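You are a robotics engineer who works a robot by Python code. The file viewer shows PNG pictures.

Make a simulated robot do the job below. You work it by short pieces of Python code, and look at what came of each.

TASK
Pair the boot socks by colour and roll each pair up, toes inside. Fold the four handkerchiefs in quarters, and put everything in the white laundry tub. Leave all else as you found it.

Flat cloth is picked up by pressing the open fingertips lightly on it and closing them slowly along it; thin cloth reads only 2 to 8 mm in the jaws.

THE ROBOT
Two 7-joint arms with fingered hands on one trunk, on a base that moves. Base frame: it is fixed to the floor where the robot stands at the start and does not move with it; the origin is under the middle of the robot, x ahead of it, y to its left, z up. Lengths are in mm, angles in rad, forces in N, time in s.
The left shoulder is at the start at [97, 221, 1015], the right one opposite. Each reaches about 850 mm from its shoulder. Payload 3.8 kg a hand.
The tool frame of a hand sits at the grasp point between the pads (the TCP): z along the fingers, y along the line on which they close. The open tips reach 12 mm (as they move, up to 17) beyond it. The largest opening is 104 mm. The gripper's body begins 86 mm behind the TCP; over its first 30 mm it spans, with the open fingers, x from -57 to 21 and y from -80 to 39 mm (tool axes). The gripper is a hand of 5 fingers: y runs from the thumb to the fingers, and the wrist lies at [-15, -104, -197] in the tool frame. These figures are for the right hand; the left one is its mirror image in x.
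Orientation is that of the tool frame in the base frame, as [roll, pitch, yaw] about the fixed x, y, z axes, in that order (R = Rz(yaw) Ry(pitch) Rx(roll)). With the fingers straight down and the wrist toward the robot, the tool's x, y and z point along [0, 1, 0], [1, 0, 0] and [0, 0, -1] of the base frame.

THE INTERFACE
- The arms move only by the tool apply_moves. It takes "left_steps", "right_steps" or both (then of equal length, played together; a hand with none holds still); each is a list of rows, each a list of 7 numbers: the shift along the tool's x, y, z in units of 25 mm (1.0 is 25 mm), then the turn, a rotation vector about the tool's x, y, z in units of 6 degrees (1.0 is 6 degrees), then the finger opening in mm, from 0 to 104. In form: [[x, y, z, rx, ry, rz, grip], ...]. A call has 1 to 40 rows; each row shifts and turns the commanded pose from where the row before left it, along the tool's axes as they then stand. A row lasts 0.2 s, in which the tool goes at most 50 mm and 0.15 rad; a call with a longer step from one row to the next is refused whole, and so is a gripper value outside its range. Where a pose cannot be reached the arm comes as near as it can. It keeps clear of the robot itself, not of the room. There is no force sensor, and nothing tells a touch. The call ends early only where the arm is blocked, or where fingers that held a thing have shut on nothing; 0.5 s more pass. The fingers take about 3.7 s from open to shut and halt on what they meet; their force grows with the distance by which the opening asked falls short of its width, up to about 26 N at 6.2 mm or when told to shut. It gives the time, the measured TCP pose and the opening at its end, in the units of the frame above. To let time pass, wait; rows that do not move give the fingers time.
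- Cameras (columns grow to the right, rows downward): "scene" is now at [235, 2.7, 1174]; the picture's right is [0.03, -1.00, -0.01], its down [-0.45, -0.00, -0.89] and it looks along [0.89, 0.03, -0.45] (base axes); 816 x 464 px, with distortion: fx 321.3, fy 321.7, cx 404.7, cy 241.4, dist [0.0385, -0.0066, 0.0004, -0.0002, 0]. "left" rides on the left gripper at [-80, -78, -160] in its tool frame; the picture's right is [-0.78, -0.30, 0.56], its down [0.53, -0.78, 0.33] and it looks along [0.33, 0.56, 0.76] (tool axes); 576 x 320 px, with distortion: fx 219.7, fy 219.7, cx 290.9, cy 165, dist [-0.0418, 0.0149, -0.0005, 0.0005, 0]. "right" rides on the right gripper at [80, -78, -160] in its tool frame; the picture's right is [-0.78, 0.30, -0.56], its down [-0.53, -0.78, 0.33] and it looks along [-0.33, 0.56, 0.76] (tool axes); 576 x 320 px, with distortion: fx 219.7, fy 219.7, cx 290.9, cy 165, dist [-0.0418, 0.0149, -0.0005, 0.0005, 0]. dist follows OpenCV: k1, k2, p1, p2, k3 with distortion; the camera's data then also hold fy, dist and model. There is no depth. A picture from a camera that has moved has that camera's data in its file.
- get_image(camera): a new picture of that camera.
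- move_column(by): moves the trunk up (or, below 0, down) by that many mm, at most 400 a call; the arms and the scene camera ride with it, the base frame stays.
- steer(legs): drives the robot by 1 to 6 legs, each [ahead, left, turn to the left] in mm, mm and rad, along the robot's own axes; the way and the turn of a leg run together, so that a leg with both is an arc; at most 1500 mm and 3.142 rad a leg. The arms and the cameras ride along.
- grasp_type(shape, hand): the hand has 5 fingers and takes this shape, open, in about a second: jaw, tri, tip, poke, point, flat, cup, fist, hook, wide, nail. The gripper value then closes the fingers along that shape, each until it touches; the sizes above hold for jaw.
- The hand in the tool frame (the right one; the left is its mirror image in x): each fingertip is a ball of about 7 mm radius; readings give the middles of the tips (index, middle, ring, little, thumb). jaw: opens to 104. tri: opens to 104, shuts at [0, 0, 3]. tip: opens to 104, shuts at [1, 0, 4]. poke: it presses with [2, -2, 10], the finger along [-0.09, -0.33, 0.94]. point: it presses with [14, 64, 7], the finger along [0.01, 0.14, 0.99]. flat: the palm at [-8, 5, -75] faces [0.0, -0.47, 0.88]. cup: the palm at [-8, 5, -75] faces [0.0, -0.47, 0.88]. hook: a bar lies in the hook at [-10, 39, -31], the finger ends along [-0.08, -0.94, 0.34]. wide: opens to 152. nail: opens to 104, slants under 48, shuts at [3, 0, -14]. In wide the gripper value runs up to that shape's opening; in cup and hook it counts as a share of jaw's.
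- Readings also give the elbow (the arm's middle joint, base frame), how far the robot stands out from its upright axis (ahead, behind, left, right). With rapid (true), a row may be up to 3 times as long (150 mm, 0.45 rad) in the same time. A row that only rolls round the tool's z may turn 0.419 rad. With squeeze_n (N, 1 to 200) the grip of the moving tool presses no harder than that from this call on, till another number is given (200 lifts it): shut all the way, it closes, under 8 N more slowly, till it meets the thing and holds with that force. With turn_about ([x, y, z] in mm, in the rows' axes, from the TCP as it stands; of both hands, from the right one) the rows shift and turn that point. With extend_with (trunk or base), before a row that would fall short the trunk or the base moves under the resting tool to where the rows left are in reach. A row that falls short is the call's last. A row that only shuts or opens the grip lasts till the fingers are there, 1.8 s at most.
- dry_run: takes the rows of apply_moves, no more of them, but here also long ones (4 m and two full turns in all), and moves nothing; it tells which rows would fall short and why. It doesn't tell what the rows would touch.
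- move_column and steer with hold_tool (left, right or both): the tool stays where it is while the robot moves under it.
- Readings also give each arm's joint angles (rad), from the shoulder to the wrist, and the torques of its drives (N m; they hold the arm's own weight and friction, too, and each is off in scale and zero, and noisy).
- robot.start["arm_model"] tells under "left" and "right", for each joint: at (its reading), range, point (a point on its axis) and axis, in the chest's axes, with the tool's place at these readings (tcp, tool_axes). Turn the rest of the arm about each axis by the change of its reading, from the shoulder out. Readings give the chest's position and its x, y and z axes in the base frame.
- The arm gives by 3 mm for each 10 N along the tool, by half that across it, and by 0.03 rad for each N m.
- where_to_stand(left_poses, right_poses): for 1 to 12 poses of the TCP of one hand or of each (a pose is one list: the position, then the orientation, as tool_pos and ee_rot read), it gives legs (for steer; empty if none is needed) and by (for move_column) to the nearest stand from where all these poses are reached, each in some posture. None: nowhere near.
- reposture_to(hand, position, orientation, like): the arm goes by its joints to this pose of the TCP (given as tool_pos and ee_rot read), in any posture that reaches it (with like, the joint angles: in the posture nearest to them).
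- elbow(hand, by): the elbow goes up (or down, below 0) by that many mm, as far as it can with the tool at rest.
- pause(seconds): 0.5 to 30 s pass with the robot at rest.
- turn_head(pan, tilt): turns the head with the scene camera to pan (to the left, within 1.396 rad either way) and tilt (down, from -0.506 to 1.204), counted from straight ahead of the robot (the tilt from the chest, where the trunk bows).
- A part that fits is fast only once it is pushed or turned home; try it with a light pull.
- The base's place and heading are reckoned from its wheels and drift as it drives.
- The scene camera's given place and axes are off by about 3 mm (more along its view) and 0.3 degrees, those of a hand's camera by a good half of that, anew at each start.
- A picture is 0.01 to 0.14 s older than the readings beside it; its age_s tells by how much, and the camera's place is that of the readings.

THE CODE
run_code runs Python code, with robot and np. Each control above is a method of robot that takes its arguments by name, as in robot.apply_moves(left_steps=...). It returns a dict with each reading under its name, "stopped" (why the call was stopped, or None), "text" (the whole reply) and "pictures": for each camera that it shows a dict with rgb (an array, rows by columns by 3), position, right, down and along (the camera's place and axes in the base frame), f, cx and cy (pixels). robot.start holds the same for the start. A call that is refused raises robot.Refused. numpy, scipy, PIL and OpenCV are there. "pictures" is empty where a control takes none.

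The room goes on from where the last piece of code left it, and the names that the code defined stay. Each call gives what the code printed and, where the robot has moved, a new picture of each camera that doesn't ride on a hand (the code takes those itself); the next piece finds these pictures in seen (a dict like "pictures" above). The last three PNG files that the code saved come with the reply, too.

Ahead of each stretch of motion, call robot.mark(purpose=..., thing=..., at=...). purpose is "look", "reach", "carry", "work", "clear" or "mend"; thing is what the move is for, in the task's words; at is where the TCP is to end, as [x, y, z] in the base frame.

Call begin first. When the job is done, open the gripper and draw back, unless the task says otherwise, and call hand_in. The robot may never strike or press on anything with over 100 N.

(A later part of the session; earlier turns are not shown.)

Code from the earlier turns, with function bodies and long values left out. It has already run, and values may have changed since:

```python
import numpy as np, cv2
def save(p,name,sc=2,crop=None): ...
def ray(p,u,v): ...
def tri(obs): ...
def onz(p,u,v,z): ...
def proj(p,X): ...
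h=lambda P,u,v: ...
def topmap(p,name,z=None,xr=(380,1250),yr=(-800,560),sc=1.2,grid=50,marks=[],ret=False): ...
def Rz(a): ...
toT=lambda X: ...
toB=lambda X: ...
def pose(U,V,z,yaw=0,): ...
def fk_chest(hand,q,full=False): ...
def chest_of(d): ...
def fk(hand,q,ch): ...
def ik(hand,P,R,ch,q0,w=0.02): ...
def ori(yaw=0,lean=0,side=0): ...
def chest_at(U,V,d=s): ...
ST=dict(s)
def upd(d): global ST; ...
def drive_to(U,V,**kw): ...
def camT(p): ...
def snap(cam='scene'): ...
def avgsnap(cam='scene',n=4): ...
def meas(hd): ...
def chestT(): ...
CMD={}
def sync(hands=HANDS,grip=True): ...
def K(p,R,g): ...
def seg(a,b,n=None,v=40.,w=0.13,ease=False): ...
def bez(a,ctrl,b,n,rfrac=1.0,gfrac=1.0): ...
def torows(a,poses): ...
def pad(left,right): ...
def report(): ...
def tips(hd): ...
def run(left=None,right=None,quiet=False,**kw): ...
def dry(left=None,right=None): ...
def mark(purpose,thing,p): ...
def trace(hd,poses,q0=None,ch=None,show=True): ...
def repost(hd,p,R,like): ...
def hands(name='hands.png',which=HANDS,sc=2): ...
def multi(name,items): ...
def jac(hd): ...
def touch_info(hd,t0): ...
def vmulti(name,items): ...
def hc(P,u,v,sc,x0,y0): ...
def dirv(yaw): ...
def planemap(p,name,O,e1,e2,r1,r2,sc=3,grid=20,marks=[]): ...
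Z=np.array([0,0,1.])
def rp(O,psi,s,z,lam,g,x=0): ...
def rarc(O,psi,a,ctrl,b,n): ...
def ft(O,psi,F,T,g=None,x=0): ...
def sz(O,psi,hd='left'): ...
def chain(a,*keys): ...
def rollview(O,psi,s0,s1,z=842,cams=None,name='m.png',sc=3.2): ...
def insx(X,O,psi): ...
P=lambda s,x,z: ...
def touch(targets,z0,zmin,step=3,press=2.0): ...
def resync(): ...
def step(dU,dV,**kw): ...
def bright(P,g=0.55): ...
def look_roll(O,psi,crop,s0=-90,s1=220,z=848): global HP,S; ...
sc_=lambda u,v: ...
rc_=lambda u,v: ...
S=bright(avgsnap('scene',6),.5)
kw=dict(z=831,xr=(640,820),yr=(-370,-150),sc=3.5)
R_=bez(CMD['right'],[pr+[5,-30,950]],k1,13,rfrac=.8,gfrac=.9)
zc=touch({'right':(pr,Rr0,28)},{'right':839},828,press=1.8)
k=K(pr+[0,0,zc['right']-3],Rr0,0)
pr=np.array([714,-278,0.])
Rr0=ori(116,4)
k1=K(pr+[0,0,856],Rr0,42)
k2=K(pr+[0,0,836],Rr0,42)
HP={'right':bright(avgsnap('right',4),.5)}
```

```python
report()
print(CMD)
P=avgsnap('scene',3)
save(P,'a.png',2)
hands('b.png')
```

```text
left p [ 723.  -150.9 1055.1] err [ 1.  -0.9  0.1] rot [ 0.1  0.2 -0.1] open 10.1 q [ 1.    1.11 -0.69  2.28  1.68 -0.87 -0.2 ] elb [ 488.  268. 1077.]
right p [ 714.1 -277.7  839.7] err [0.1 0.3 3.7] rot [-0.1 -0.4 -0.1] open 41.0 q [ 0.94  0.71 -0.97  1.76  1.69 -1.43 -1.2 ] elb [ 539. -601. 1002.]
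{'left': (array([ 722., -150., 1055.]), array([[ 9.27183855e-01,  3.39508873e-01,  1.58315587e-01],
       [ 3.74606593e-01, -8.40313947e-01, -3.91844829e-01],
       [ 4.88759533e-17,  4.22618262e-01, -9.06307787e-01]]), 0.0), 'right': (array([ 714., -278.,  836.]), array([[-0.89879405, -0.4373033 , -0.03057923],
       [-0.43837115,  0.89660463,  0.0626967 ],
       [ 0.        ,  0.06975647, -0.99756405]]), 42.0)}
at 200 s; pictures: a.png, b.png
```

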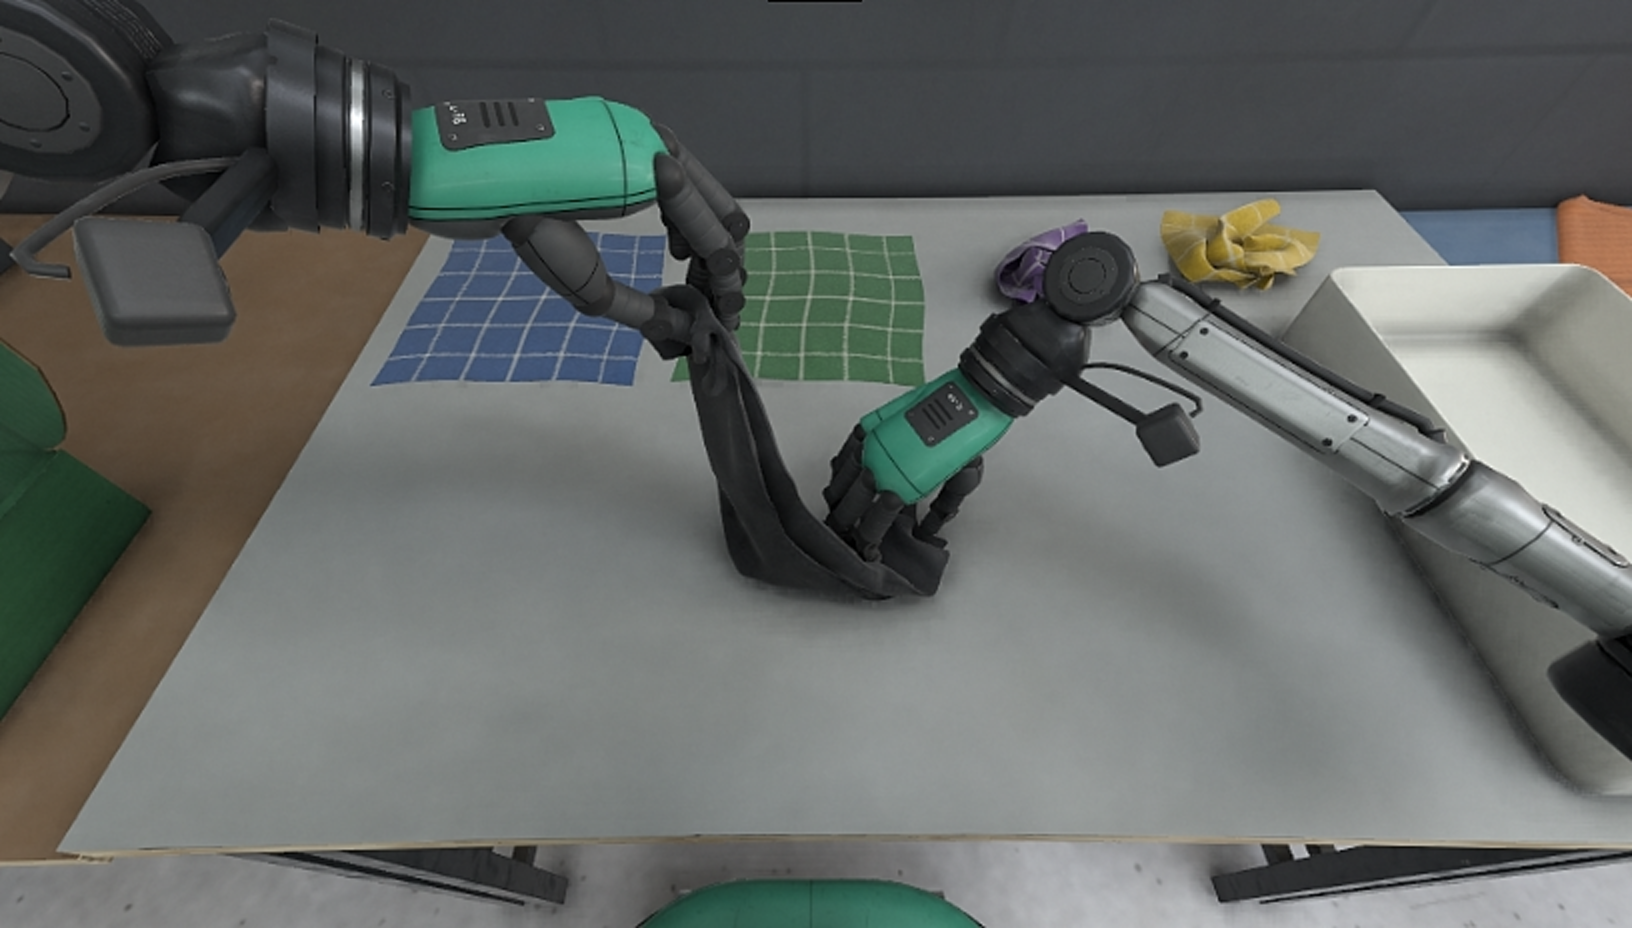

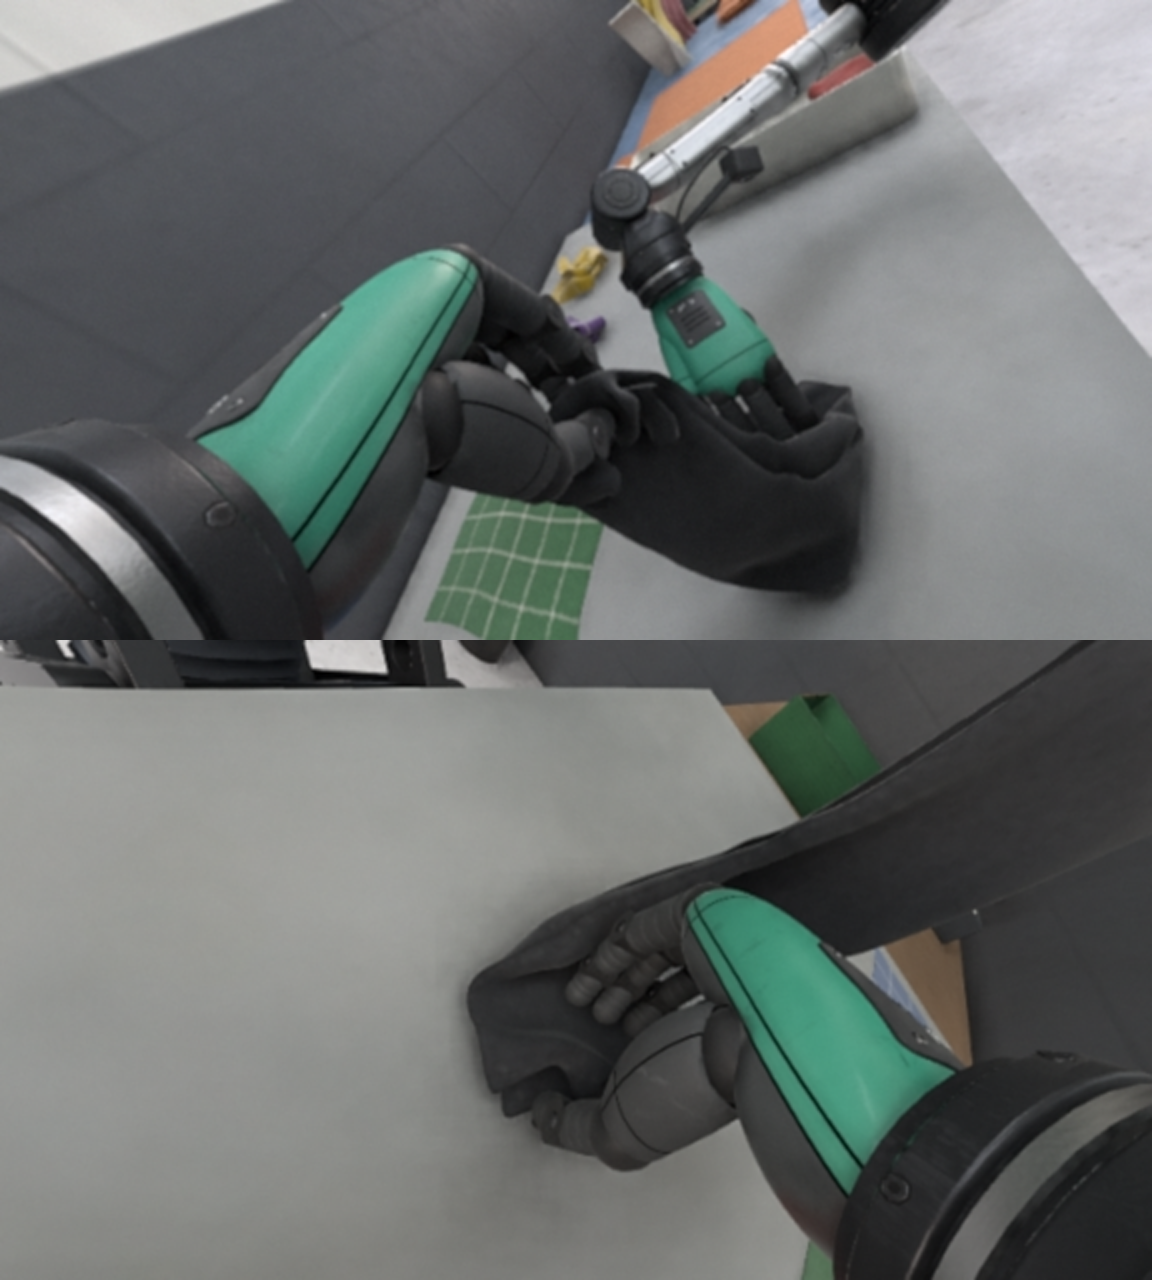

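```python
mark('mend','grey boot socks',(714,-278,836))
a=CMD['right']
b=K(a[0],a[1],0)
run(right=seg(a,b,8)+[b,b],squeeze_n=8)
R=avgsnap('right',3); save(bright(R,1.6),'a.png',4,crop=(190,100,420,290))
P=avgsnap('scene',3); save(bright(P,1.6),'b.png',5,crop=(330,200,530,320))
```

```text
left p [ 723.4 -150.8 1055. ] err [ 1.4 -0.8  0. ] rot [ 0.1  0.3 -0.1] open 10.1 q [ 1.    1.11 -0.69  2.28  1.68 -0.87 -0.2 ] elb [ 488.  268. 1077.]
right p [ 713.7 -277.1  838.4] err [-0.3  0.9  2.4] rot [ 0.1 -0.3  0. ] open 16.9 q [ 0.94  0.71 -0.97  1.76  1.69 -1.42 -1.2 ] elb [ 538. -601. 1001.]
at 203 s; pictures: scene, a.png, b.png
```

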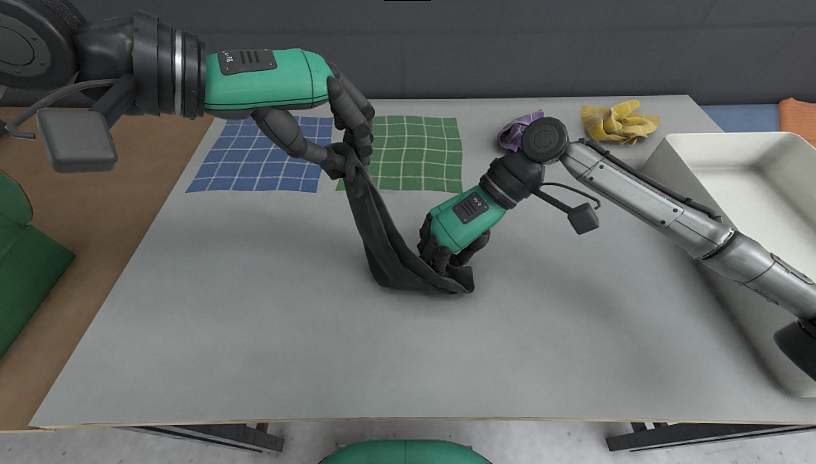

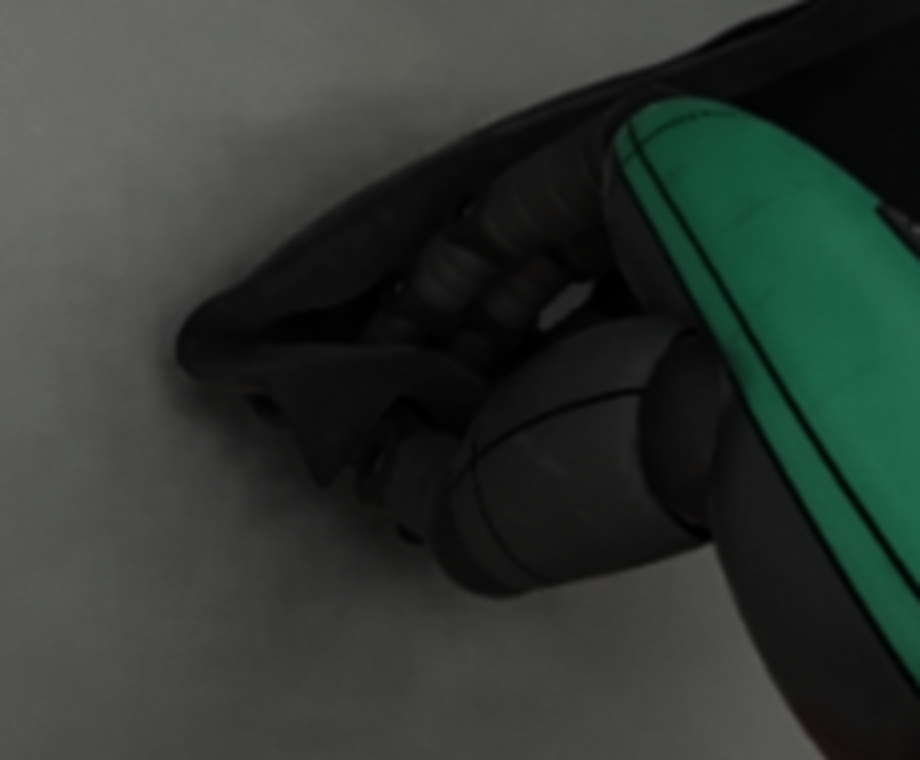

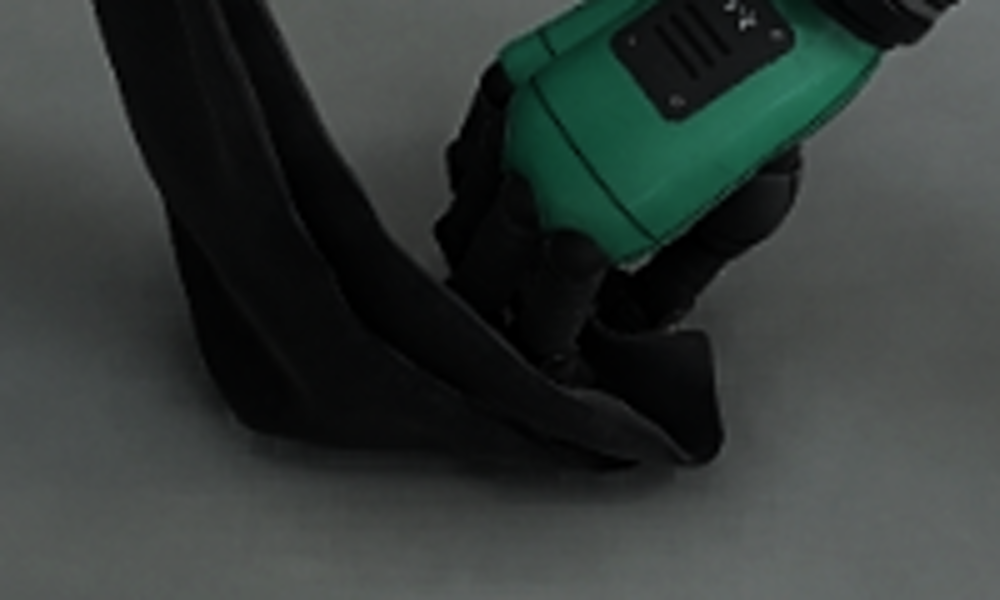

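```python
mark('mend','grey boot socks',(700,-305,890))
a=CMD['right']; l=CMD['left']
r1=K((713,-280,856),ori(114,4),0)
r2=K((700,-305,895),ori(85,0),0)
l2=K((722,-95,1010),l[1],0)
Rr=chain(a,(r1,2),(r2,5))
Ll=[l,l]+seg(l,l2,5)
run(Ll,Rr)
R=avgsnap('right',3);L=avgsnap('left',3); P=avgsnap('scene',3)
save(bright(R,0.55),'a.png',2); save(bright(L,0.55),'c.png',2)
save(bright(P,0.55),'b.png',4,crop=(260,120,560,330))
```

```text
left p [ 723.4  -95.5 1010.7] err [ 1.4 -0.5  0.7] rot [0.1 0.2 0. ] open 10.1 q [ 0.79  1.35 -0.63  2.27  1.95 -0.72 -0.55] elb [ 430.  296. 1104.]
right p [ 699.3 -304.1  895.6] err [-0.7  0.9  0.6] rot [ 0.1  0.1 -0.4] open 11.5 q [ 0.89  0.98 -0.86  2.13  1.53 -1.22 -0.55] elb [ 495. -657. 1034.]
at 205 s; pictures: scene, a.png, c.png, b.png
```

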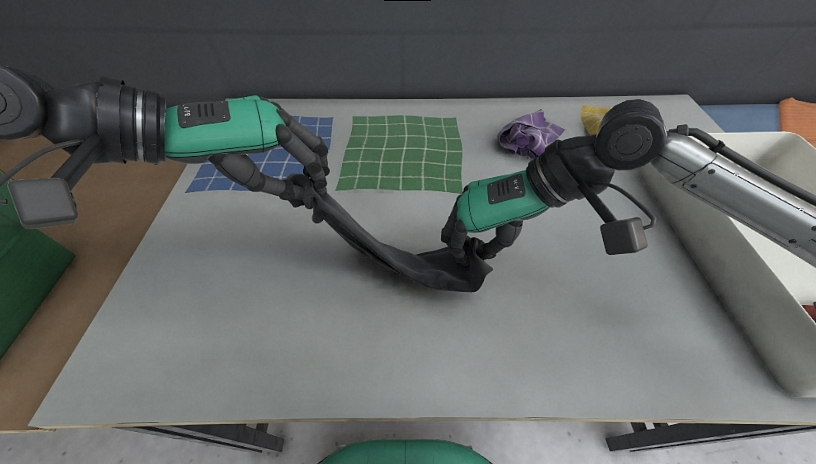

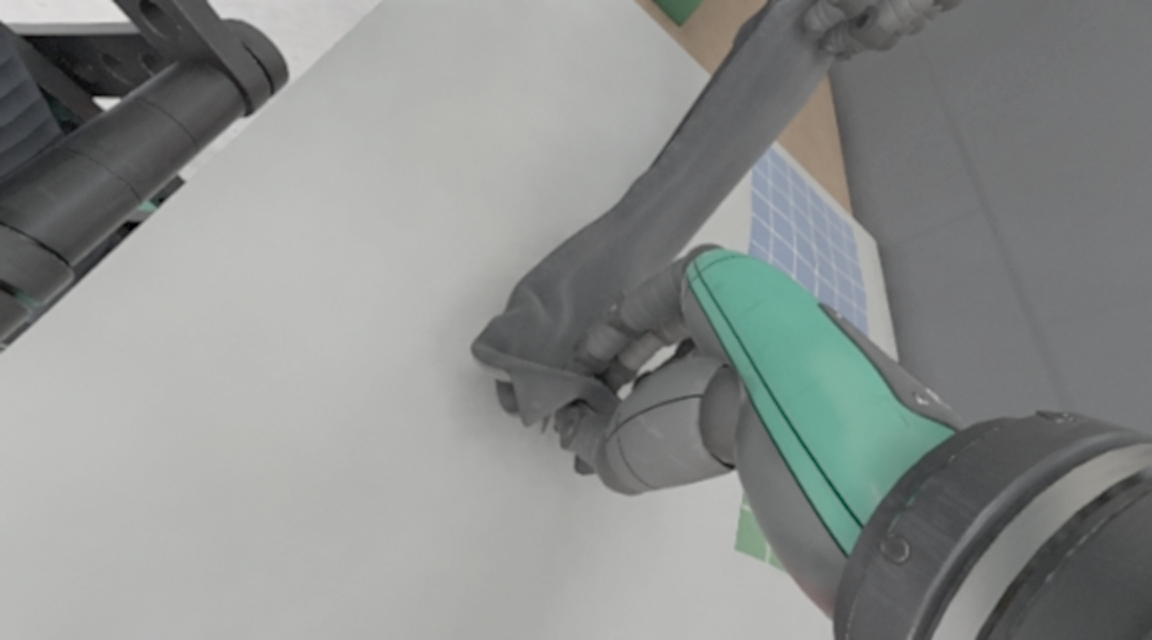

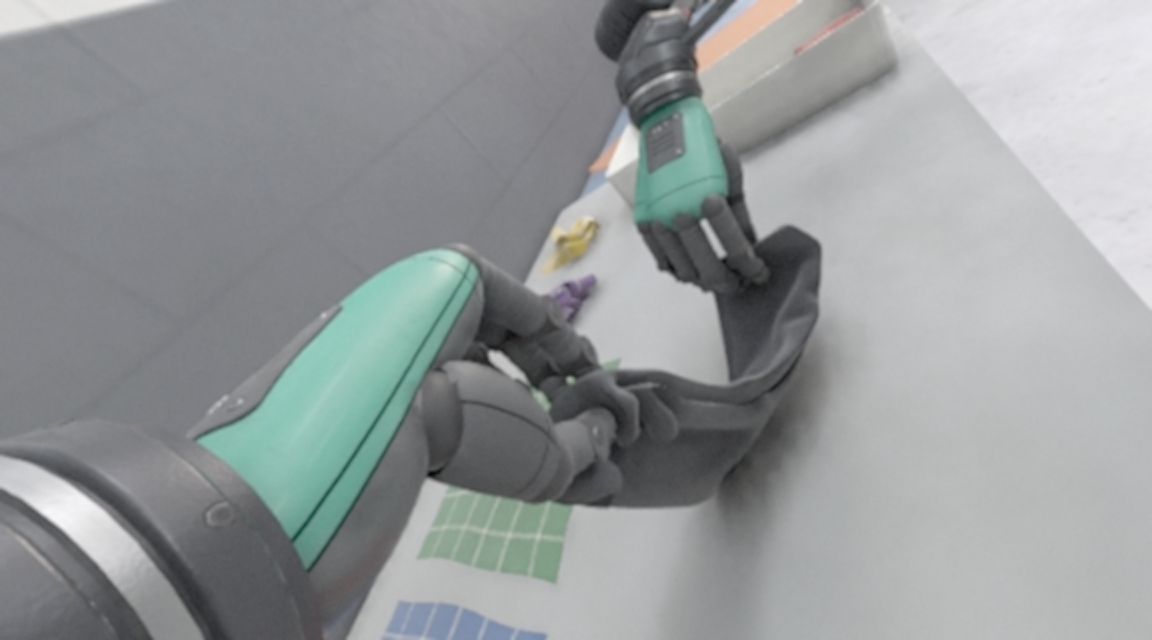

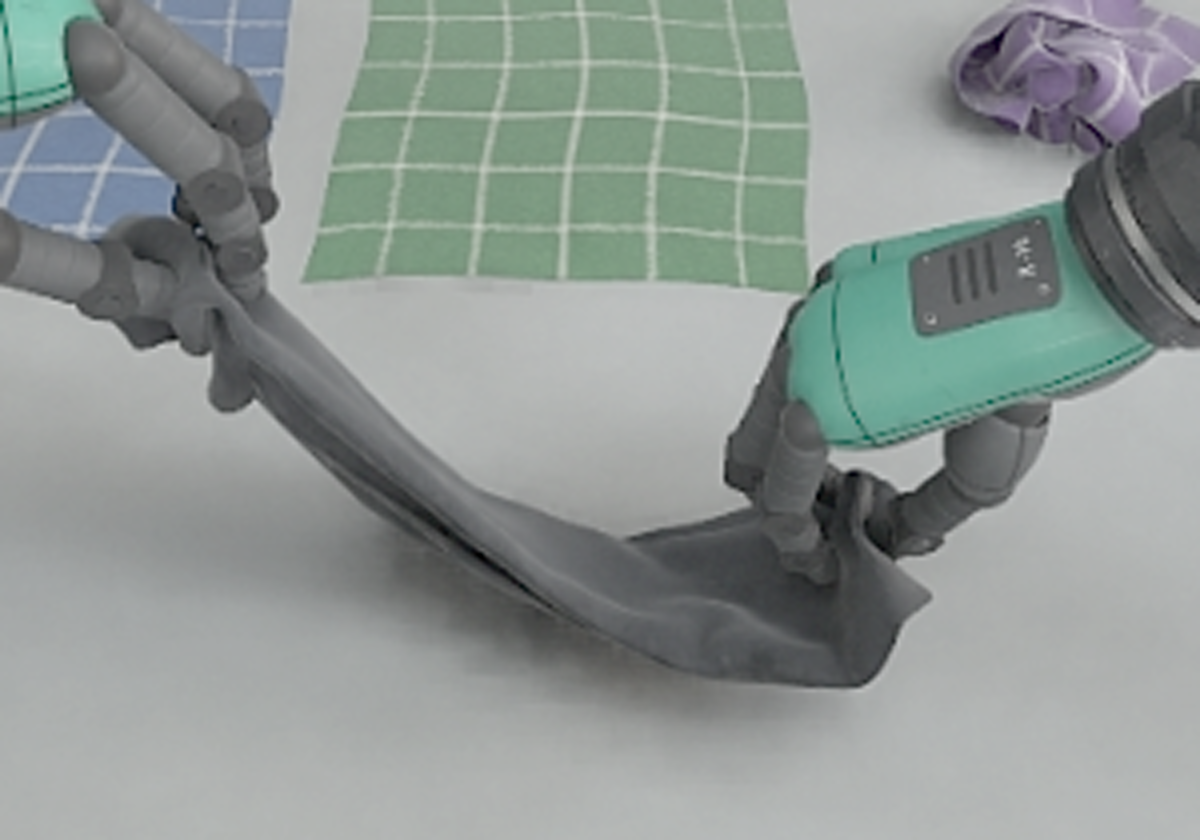

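```python
mark('mend','grey boot socks',(688,-325,852))
a=CMD['right']; l=CMD['left']
r1=K((688,-325,885),ori(66,0),0)
r2=K((688,-325,856),ori(62,0),0)
l1=K((716,-48,930),ori(-68,20),0)
l2=K((712,-32,868),ori(-68,15),0)
Rr=chain(a,(r1,4),(r2,3)); Ll=chain(l,(l1,4),(l2,3))
print(len(Rr),len(Ll))
run(Ll,Rr)
R=avgsnap('right',3);L=avgsnap('left',3); P=avgsnap('scene',3)
save(bright(R,0.55),'a.png',2); save(bright(L,0.55),'c.png',2)
save(bright(P,0.55),'b.png',4,crop=(260,150,560,350))
```

```text
7 7
left p [712.4 -33.5 867.9] err [ 0.4 -1.5 -0.1] rot [-0.1  0.3 -0.1] open 8.3 q [ 0.54  1.41 -0.74  2.15  1.92 -0.64 -0.86] elb [ 408.  301. 1103.]
right p [ 687.5 -324.1  856.6] err [-0.5  0.9  0.6] rot [ 0.2  0.  -0.3] open 9.4 q [ 0.74  1.15 -0.89  2.29  1.21 -0.98 -0.1 ] elb [ 451. -685. 1049.]
at 207 s; pictures: scene, a.png, c.png, b.png
```

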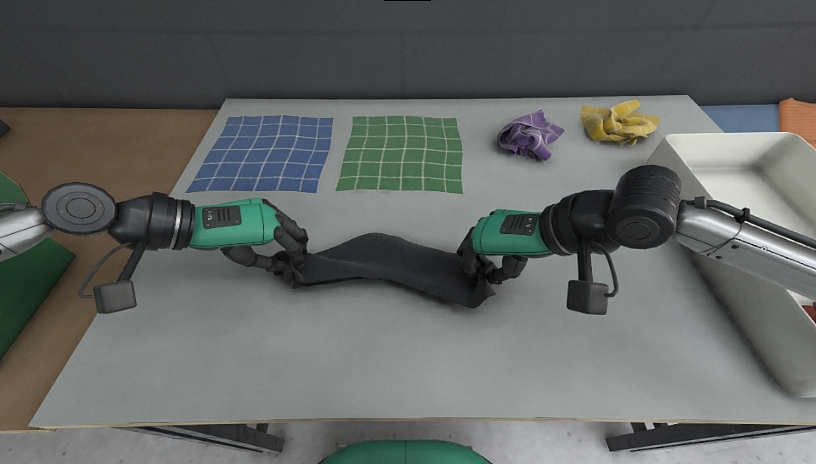

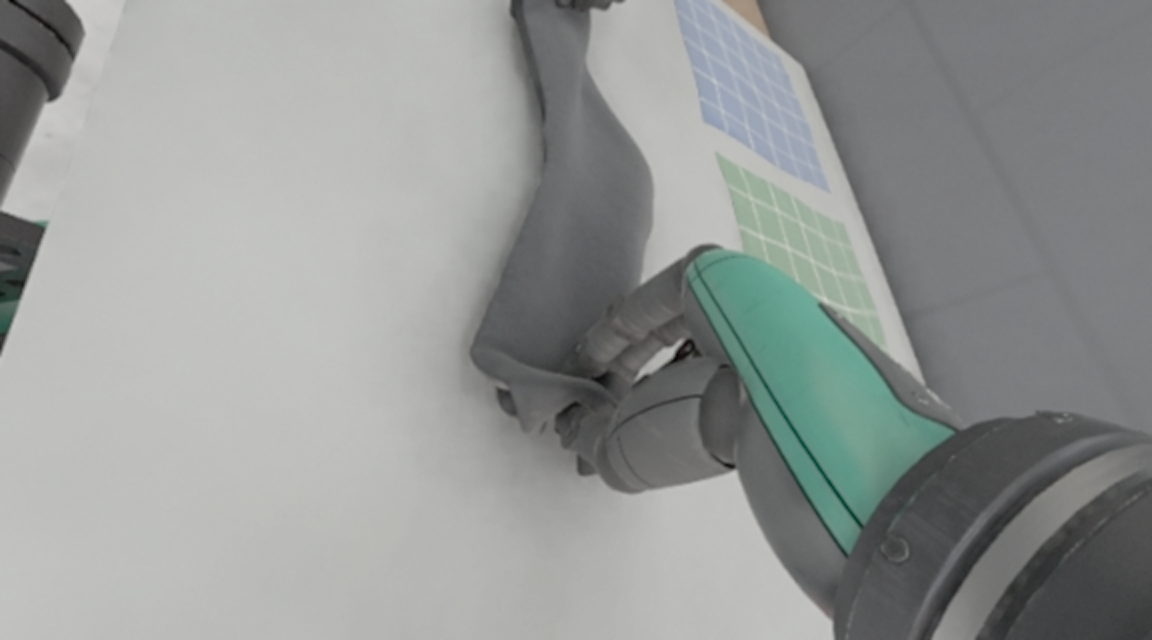

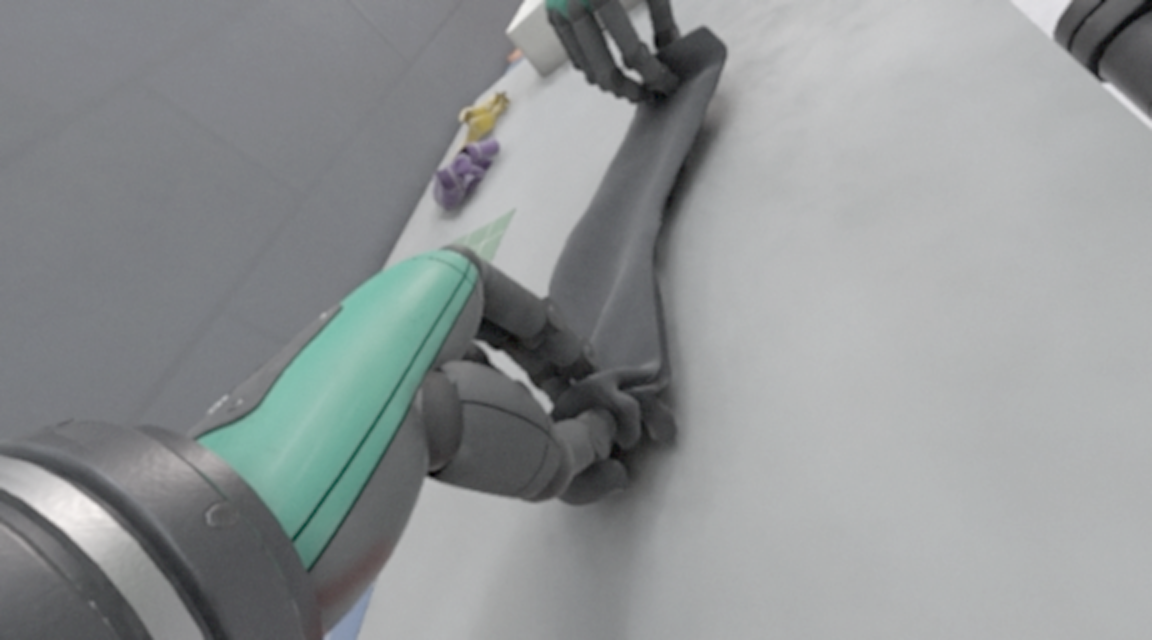

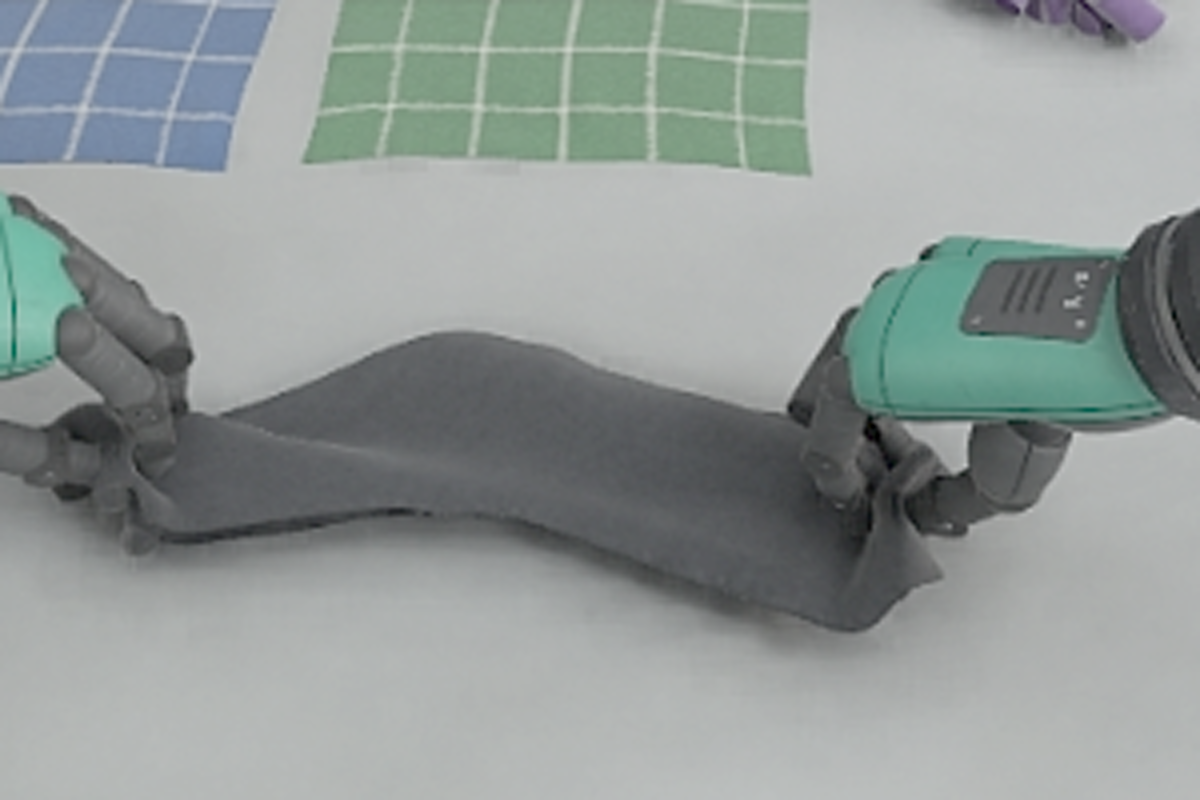

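```python
mark('clear','grey boot socks',(660,-400,930))
a=CMD['right']; l=CMD['left']
d62=dirv(62); d112=dirv(112)
pr=np.array([688,-325,0.]); pl=np.array([712,-32,0.])
r1=K(pr+Z*841,ori(62,4),0)
r2=K(pr+Z*839.5-d62*30,ori(62,4),68)
r3=K(pr+Z*870-d62*34,ori(62,4),72)
r4=K((655,-420,940),ori(62,4),72)
l1=K(pl+Z*848,ori(-68,6),0)
l2=K(pl+Z*845+d112*34,ori(-68,4),76)
l3=K(pl+Z*880+d112*38,ori(-68,4),80)
l4=K((715,-20,950),ori(-75,0),80)
Rr=chain(a,(r1,2),(r2,11),(r3,2),(r4,3)); Ll=chain(l,(l1,2),(l2,11),(l3,2),(l4,3))
print(len(Rr),len(Ll))
run(Ll,Rr)
R=avgsnap('right',3);L=avgsnap('left',3); P=avgsnap('scene',3)
save(bright(R,0.55),'a.png',2)
save(bright(P,0.55),'b.png',4,crop=(240,170,560,350))
topmap(bright(P,0.55),'c.png',z=830,xr=(600,850),yr=(-450,100),sc=2.4)
```

```text
18 18
left p [715.8 -20.7 950.2] err [ 0.8 -0.7  0.2] rot [-0.1  0.2  0.1] open 82.1 q [ 0.88  1.26 -0.69  2.14  1.77 -1.2  -0.57] elb [ 450.  287. 1091.]
right p [ 654.7 -419.5  941.1] err [-0.3  0.5  1.1] rot [ 0.2 -0.3 -0.3] open 71.6 q [ 0.74  1.79 -0.75  2.43  1.96 -0.7  -0.58] elb [ 348. -716. 1202.]
at 211 s; pictures: scene, a.png, b.png, c.png
```

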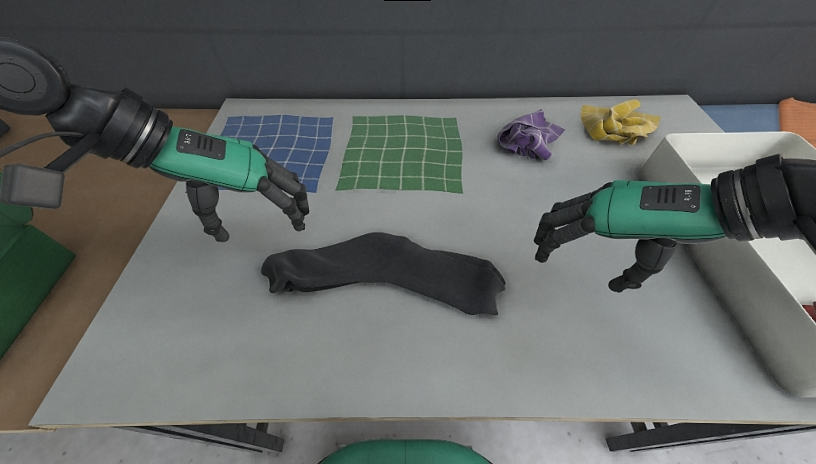

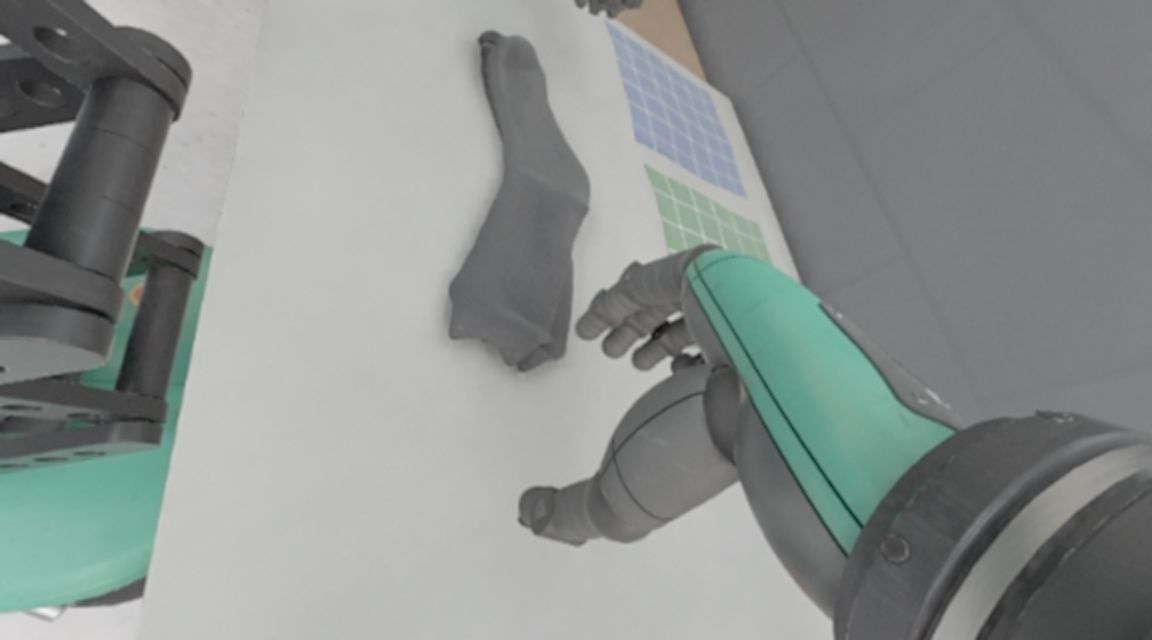

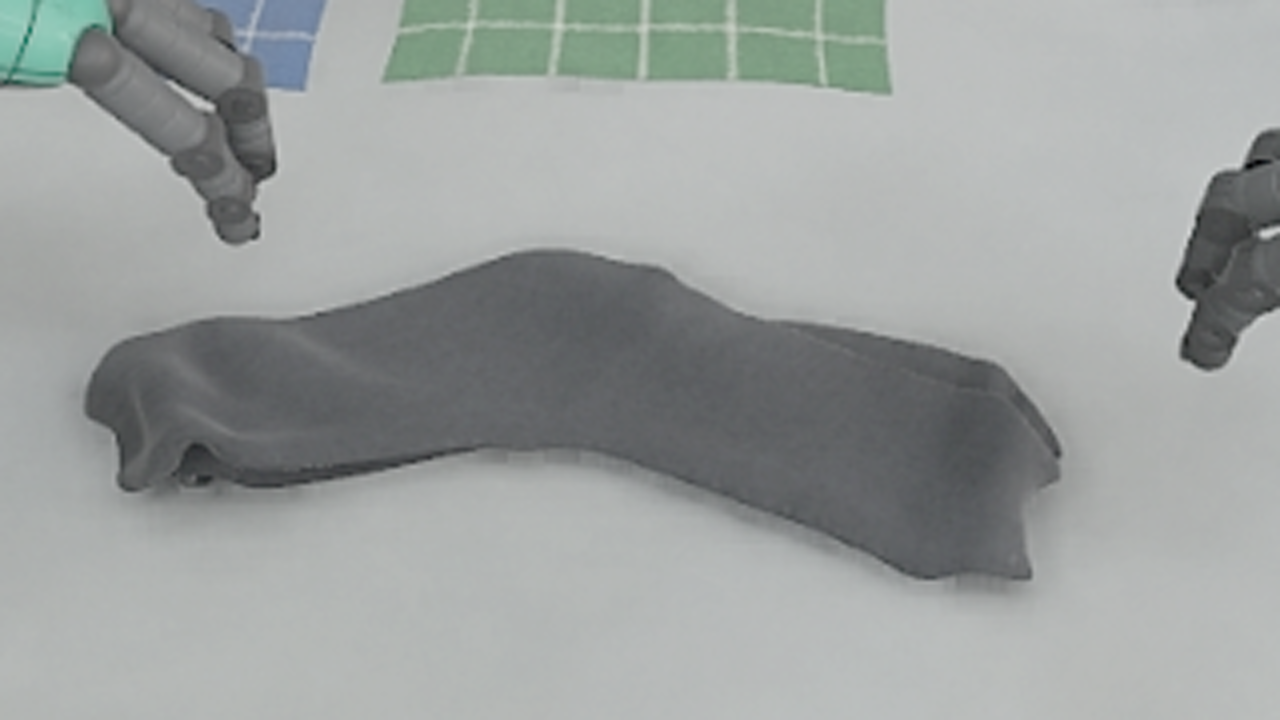

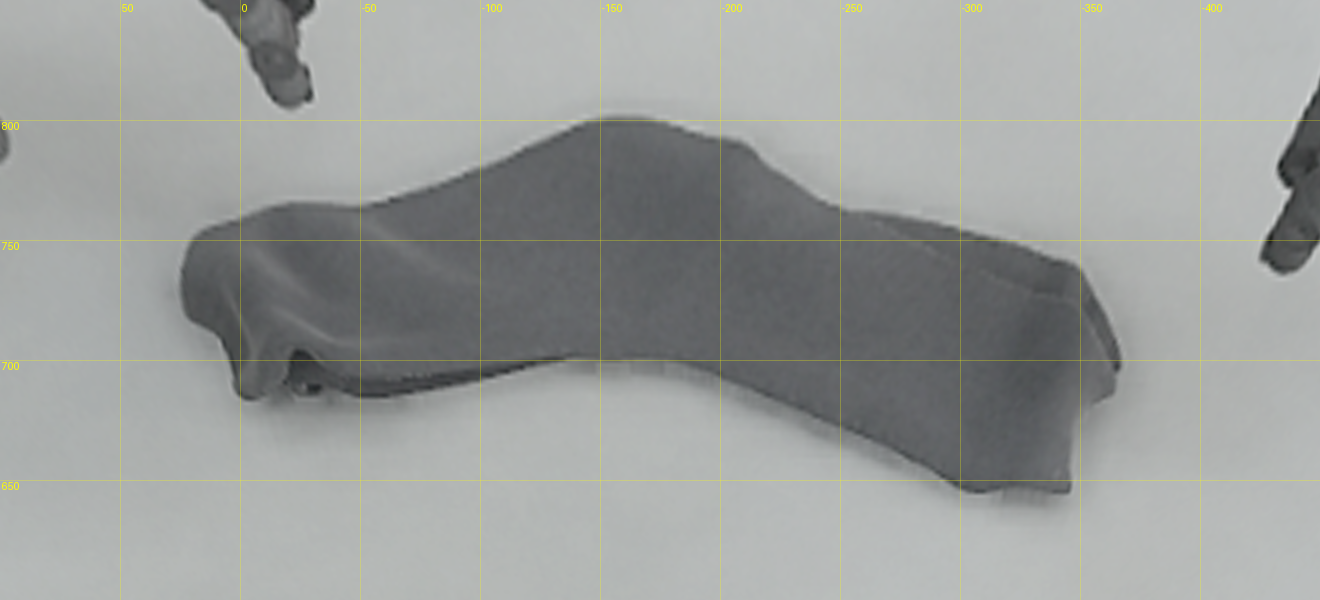

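```python
topmap(bright(R,0.55),'c.png',z=834,xr=(600,800),yr=(-420,-150),sc=4,grid=20)
topmap(bright(P,0.55),'b.png',z=834,xr=(600,800),yr=(-420,-150),sc=4,grid=20)
```

```text
at 211 s; pictures: c.png, b.png
```

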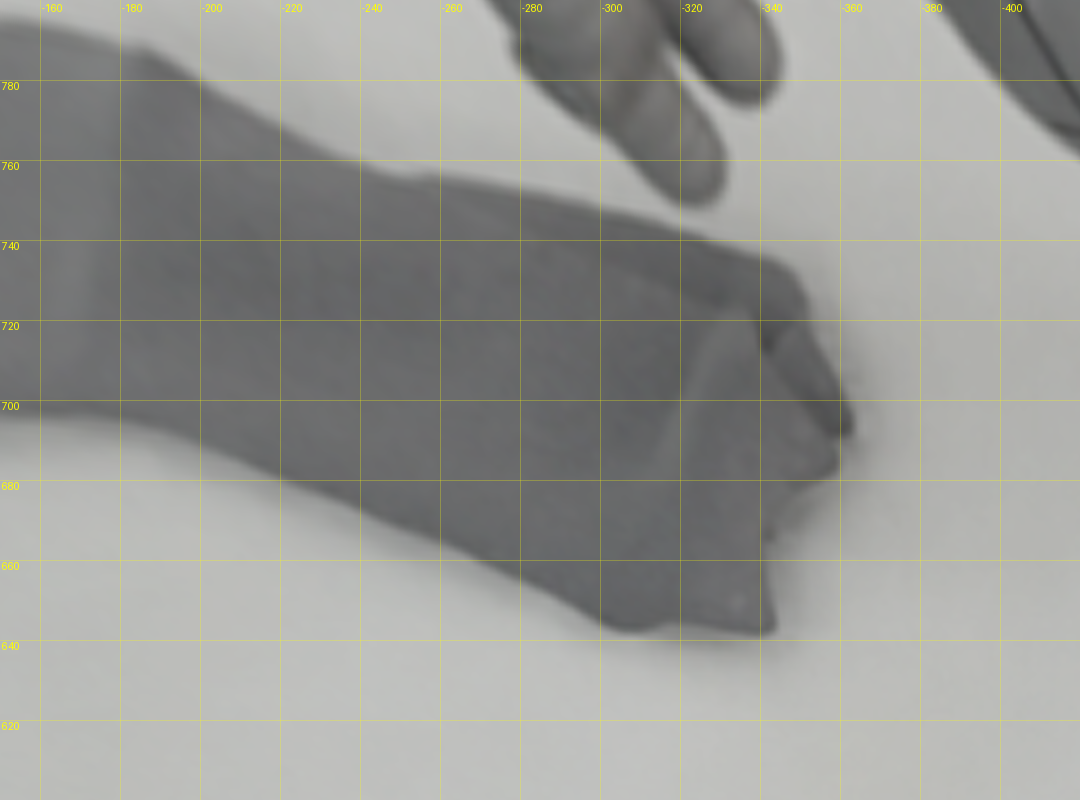

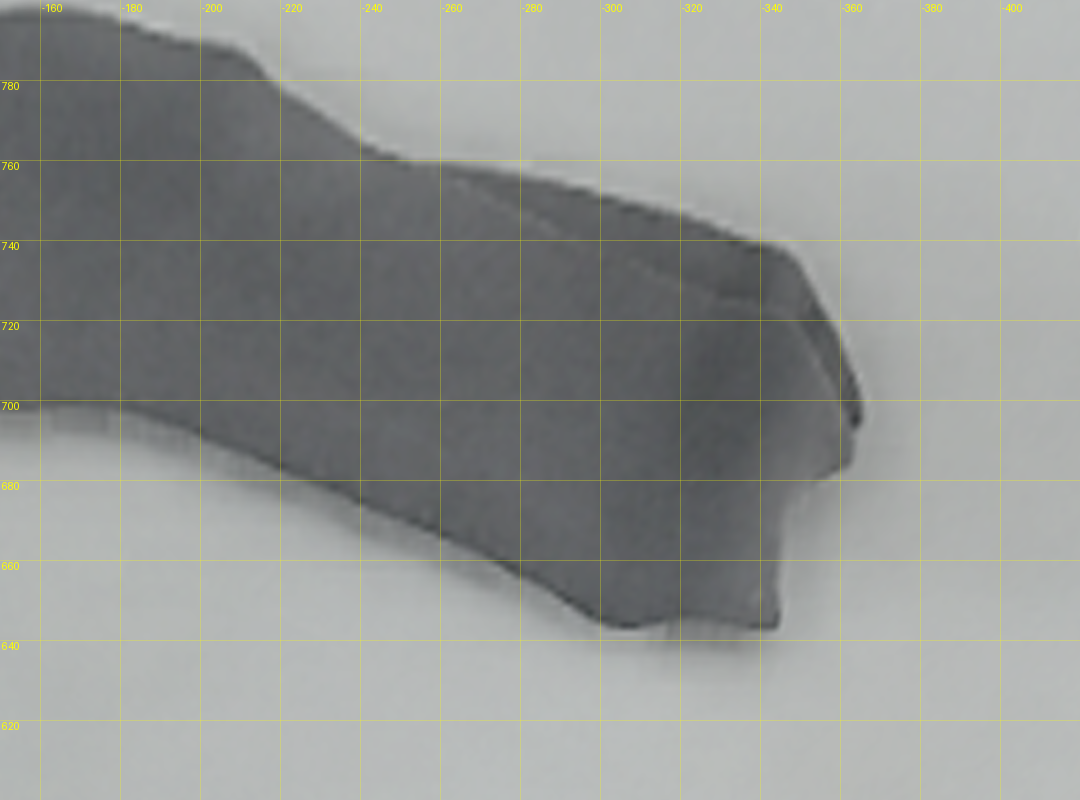

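```python
O=(684,-352);psi=72
a=CMD['right']; l=CMD['left']
k0=ft(O,psi,(-28,872),(34,900),x=-3)
k1=ft(O,psi,(-25,837),(27,870),x=-3)
k2=ft(O,psi,(14,838),(36,861),x=-3)
k3=ft(O,psi,(14,838),(34,860),g=0,x=-3)
L1=bez(l,[(700,-200,975),(690,-320,950)],k0,11)
L2=chain(k0,(k1,3)); L3=chain(k1,(k2,6),(k3,4),(k3,1))
rr=K((610,-590,985),ori(62,4),72)
R1=seg(a,rr,5)
t=trace('left',(L1+L2+L3)[::2]); t=trace('right',R1[-1:])
```

```text
[712. -52. 954.] e 0 0 q [ 0.96  1.14 -0.74  2.16  1.67 -1.29 -0.49] margin 0.35 elbow [ 479.  272. 1075.]
[ 707. -116.  959.] e 0 0 q [ 1.11  0.89 -0.87  2.14  1.53 -1.43 -0.36] margin 0.38 elbow [ 539.  226. 1056.]
[ 701. -180.  959.] e 0 0 q [ 1.23  0.64 -1.01  2.05  1.44 -1.53 -0.3 ] margin 0.46 elbow [ 590.  167. 1052.]
[ 696. -243.  951.] e 0 0 q [ 1.31  0.39 -1.12  1.91  1.38 -1.58 -0.28] margin 0.43 elbow [ 624.  101. 1057.]
[ 689. -304.  932.] e 0 0 q [ 1.35  0.16 -1.23  1.71  1.33 -1.59 -0.33] margin 0.41 elbow [ 638.   33. 1062.]
[ 682. -350.  889.] e 0 0 q [ 1.35 -0.02 -1.34  1.5   1.28 -1.57 -0.42] margin 0.38 elbow [ 635.  -23. 1058.]
[ 681. -351.  867.] e 0 0 q [ 1.35 -0.08 -1.41  1.43  1.24 -1.59 -0.41] margin 0.32 elbow [ 632.  -40. 1058.]
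[ 682. -348.  856.] e 0 0 q [ 1.36 -0.13 -1.46  1.37  1.22 -1.62 -0.41] margin 0.27 elbow [ 630.  -54. 1060.]
[ 685. -341.  854.] e 0 0 q [ 1.38 -0.16 -1.49  1.34  1.21 -1.66 -0.4 ] margin 0.24 elbow [ 629.  -63. 1065.]
[ 687. -333.  853.] e 0 0 q [ 1.39 -0.19 -1.52  1.3   1.2  -1.71 -0.4 ] margin 0.21 elbow [ 628.  -72. 1069.]
[ 688. -330.  852.] e 0 0 q [ 1.4  -0.21 -1.54  1.28  1.19 -1.73 -0.4 ] margin 0.19 elbow [ 626.  -78. 1071.]
[ 688. -330.  851.] e 0 0 q [ 1.4  -0.23 -1.55  1.26  1.19 -1.74 -0.4 ] margin 0.18 elbow [ 625.  -81. 1072.]
[ 688. -331.  851.] e 0 0 q [ 1.4  -0.23 -1.55  1.26  1.19 -1.74 -0.4 ] margin 0.17 elbow [ 625.  -82. 1072.]
[ 610. -590.  985.] e 0 0 q [ 1.15  2.15 -1.15  2.16  2.49 -1.07 -1.3 ] margin 0.35 elbow [ 245. -685. 1236.]
at 211 s; pictures: none, as the robot has not moved
```

```python
mark('reach','grey boot socks',k3[0])
run(L1+L2,R1)
print(sz(O,psi))
R=avgsnap('right',3);L=avgsnap('left',3); P=avgsnap('scene',3)
save(bright(R,0.55),'a.png',2); save(bright(L,0.55),'c.png',2)
save(bright(P,0.55),'b.png',5,crop=(380,200,600,350))
```

```text
left p [ 681.1 -353.2  857.1] err [ 0.2 -1.4  0.8] rot [-0.1  0.2  0.2] open 46.4 q [ 1.42 -0.11 -1.5   1.38  1.31 -1.54 -0.39] elb [ 635.  -49. 1075.]
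right p [ 608.4 -589.2  985.6] err [-1.6  0.8  0.6] rot [ 0.2 -0.1 -0.3] open 71.6 q [ 1.1   2.18 -1.12  2.17  2.53 -1.05 -1.33] elb [ 245. -682. 1247.]
[[-25.7, 837.4], [-25.7, 837.0], [25.3, 871.2]]
at 214 s; pictures: scene, a.png, c.png, b.png
```

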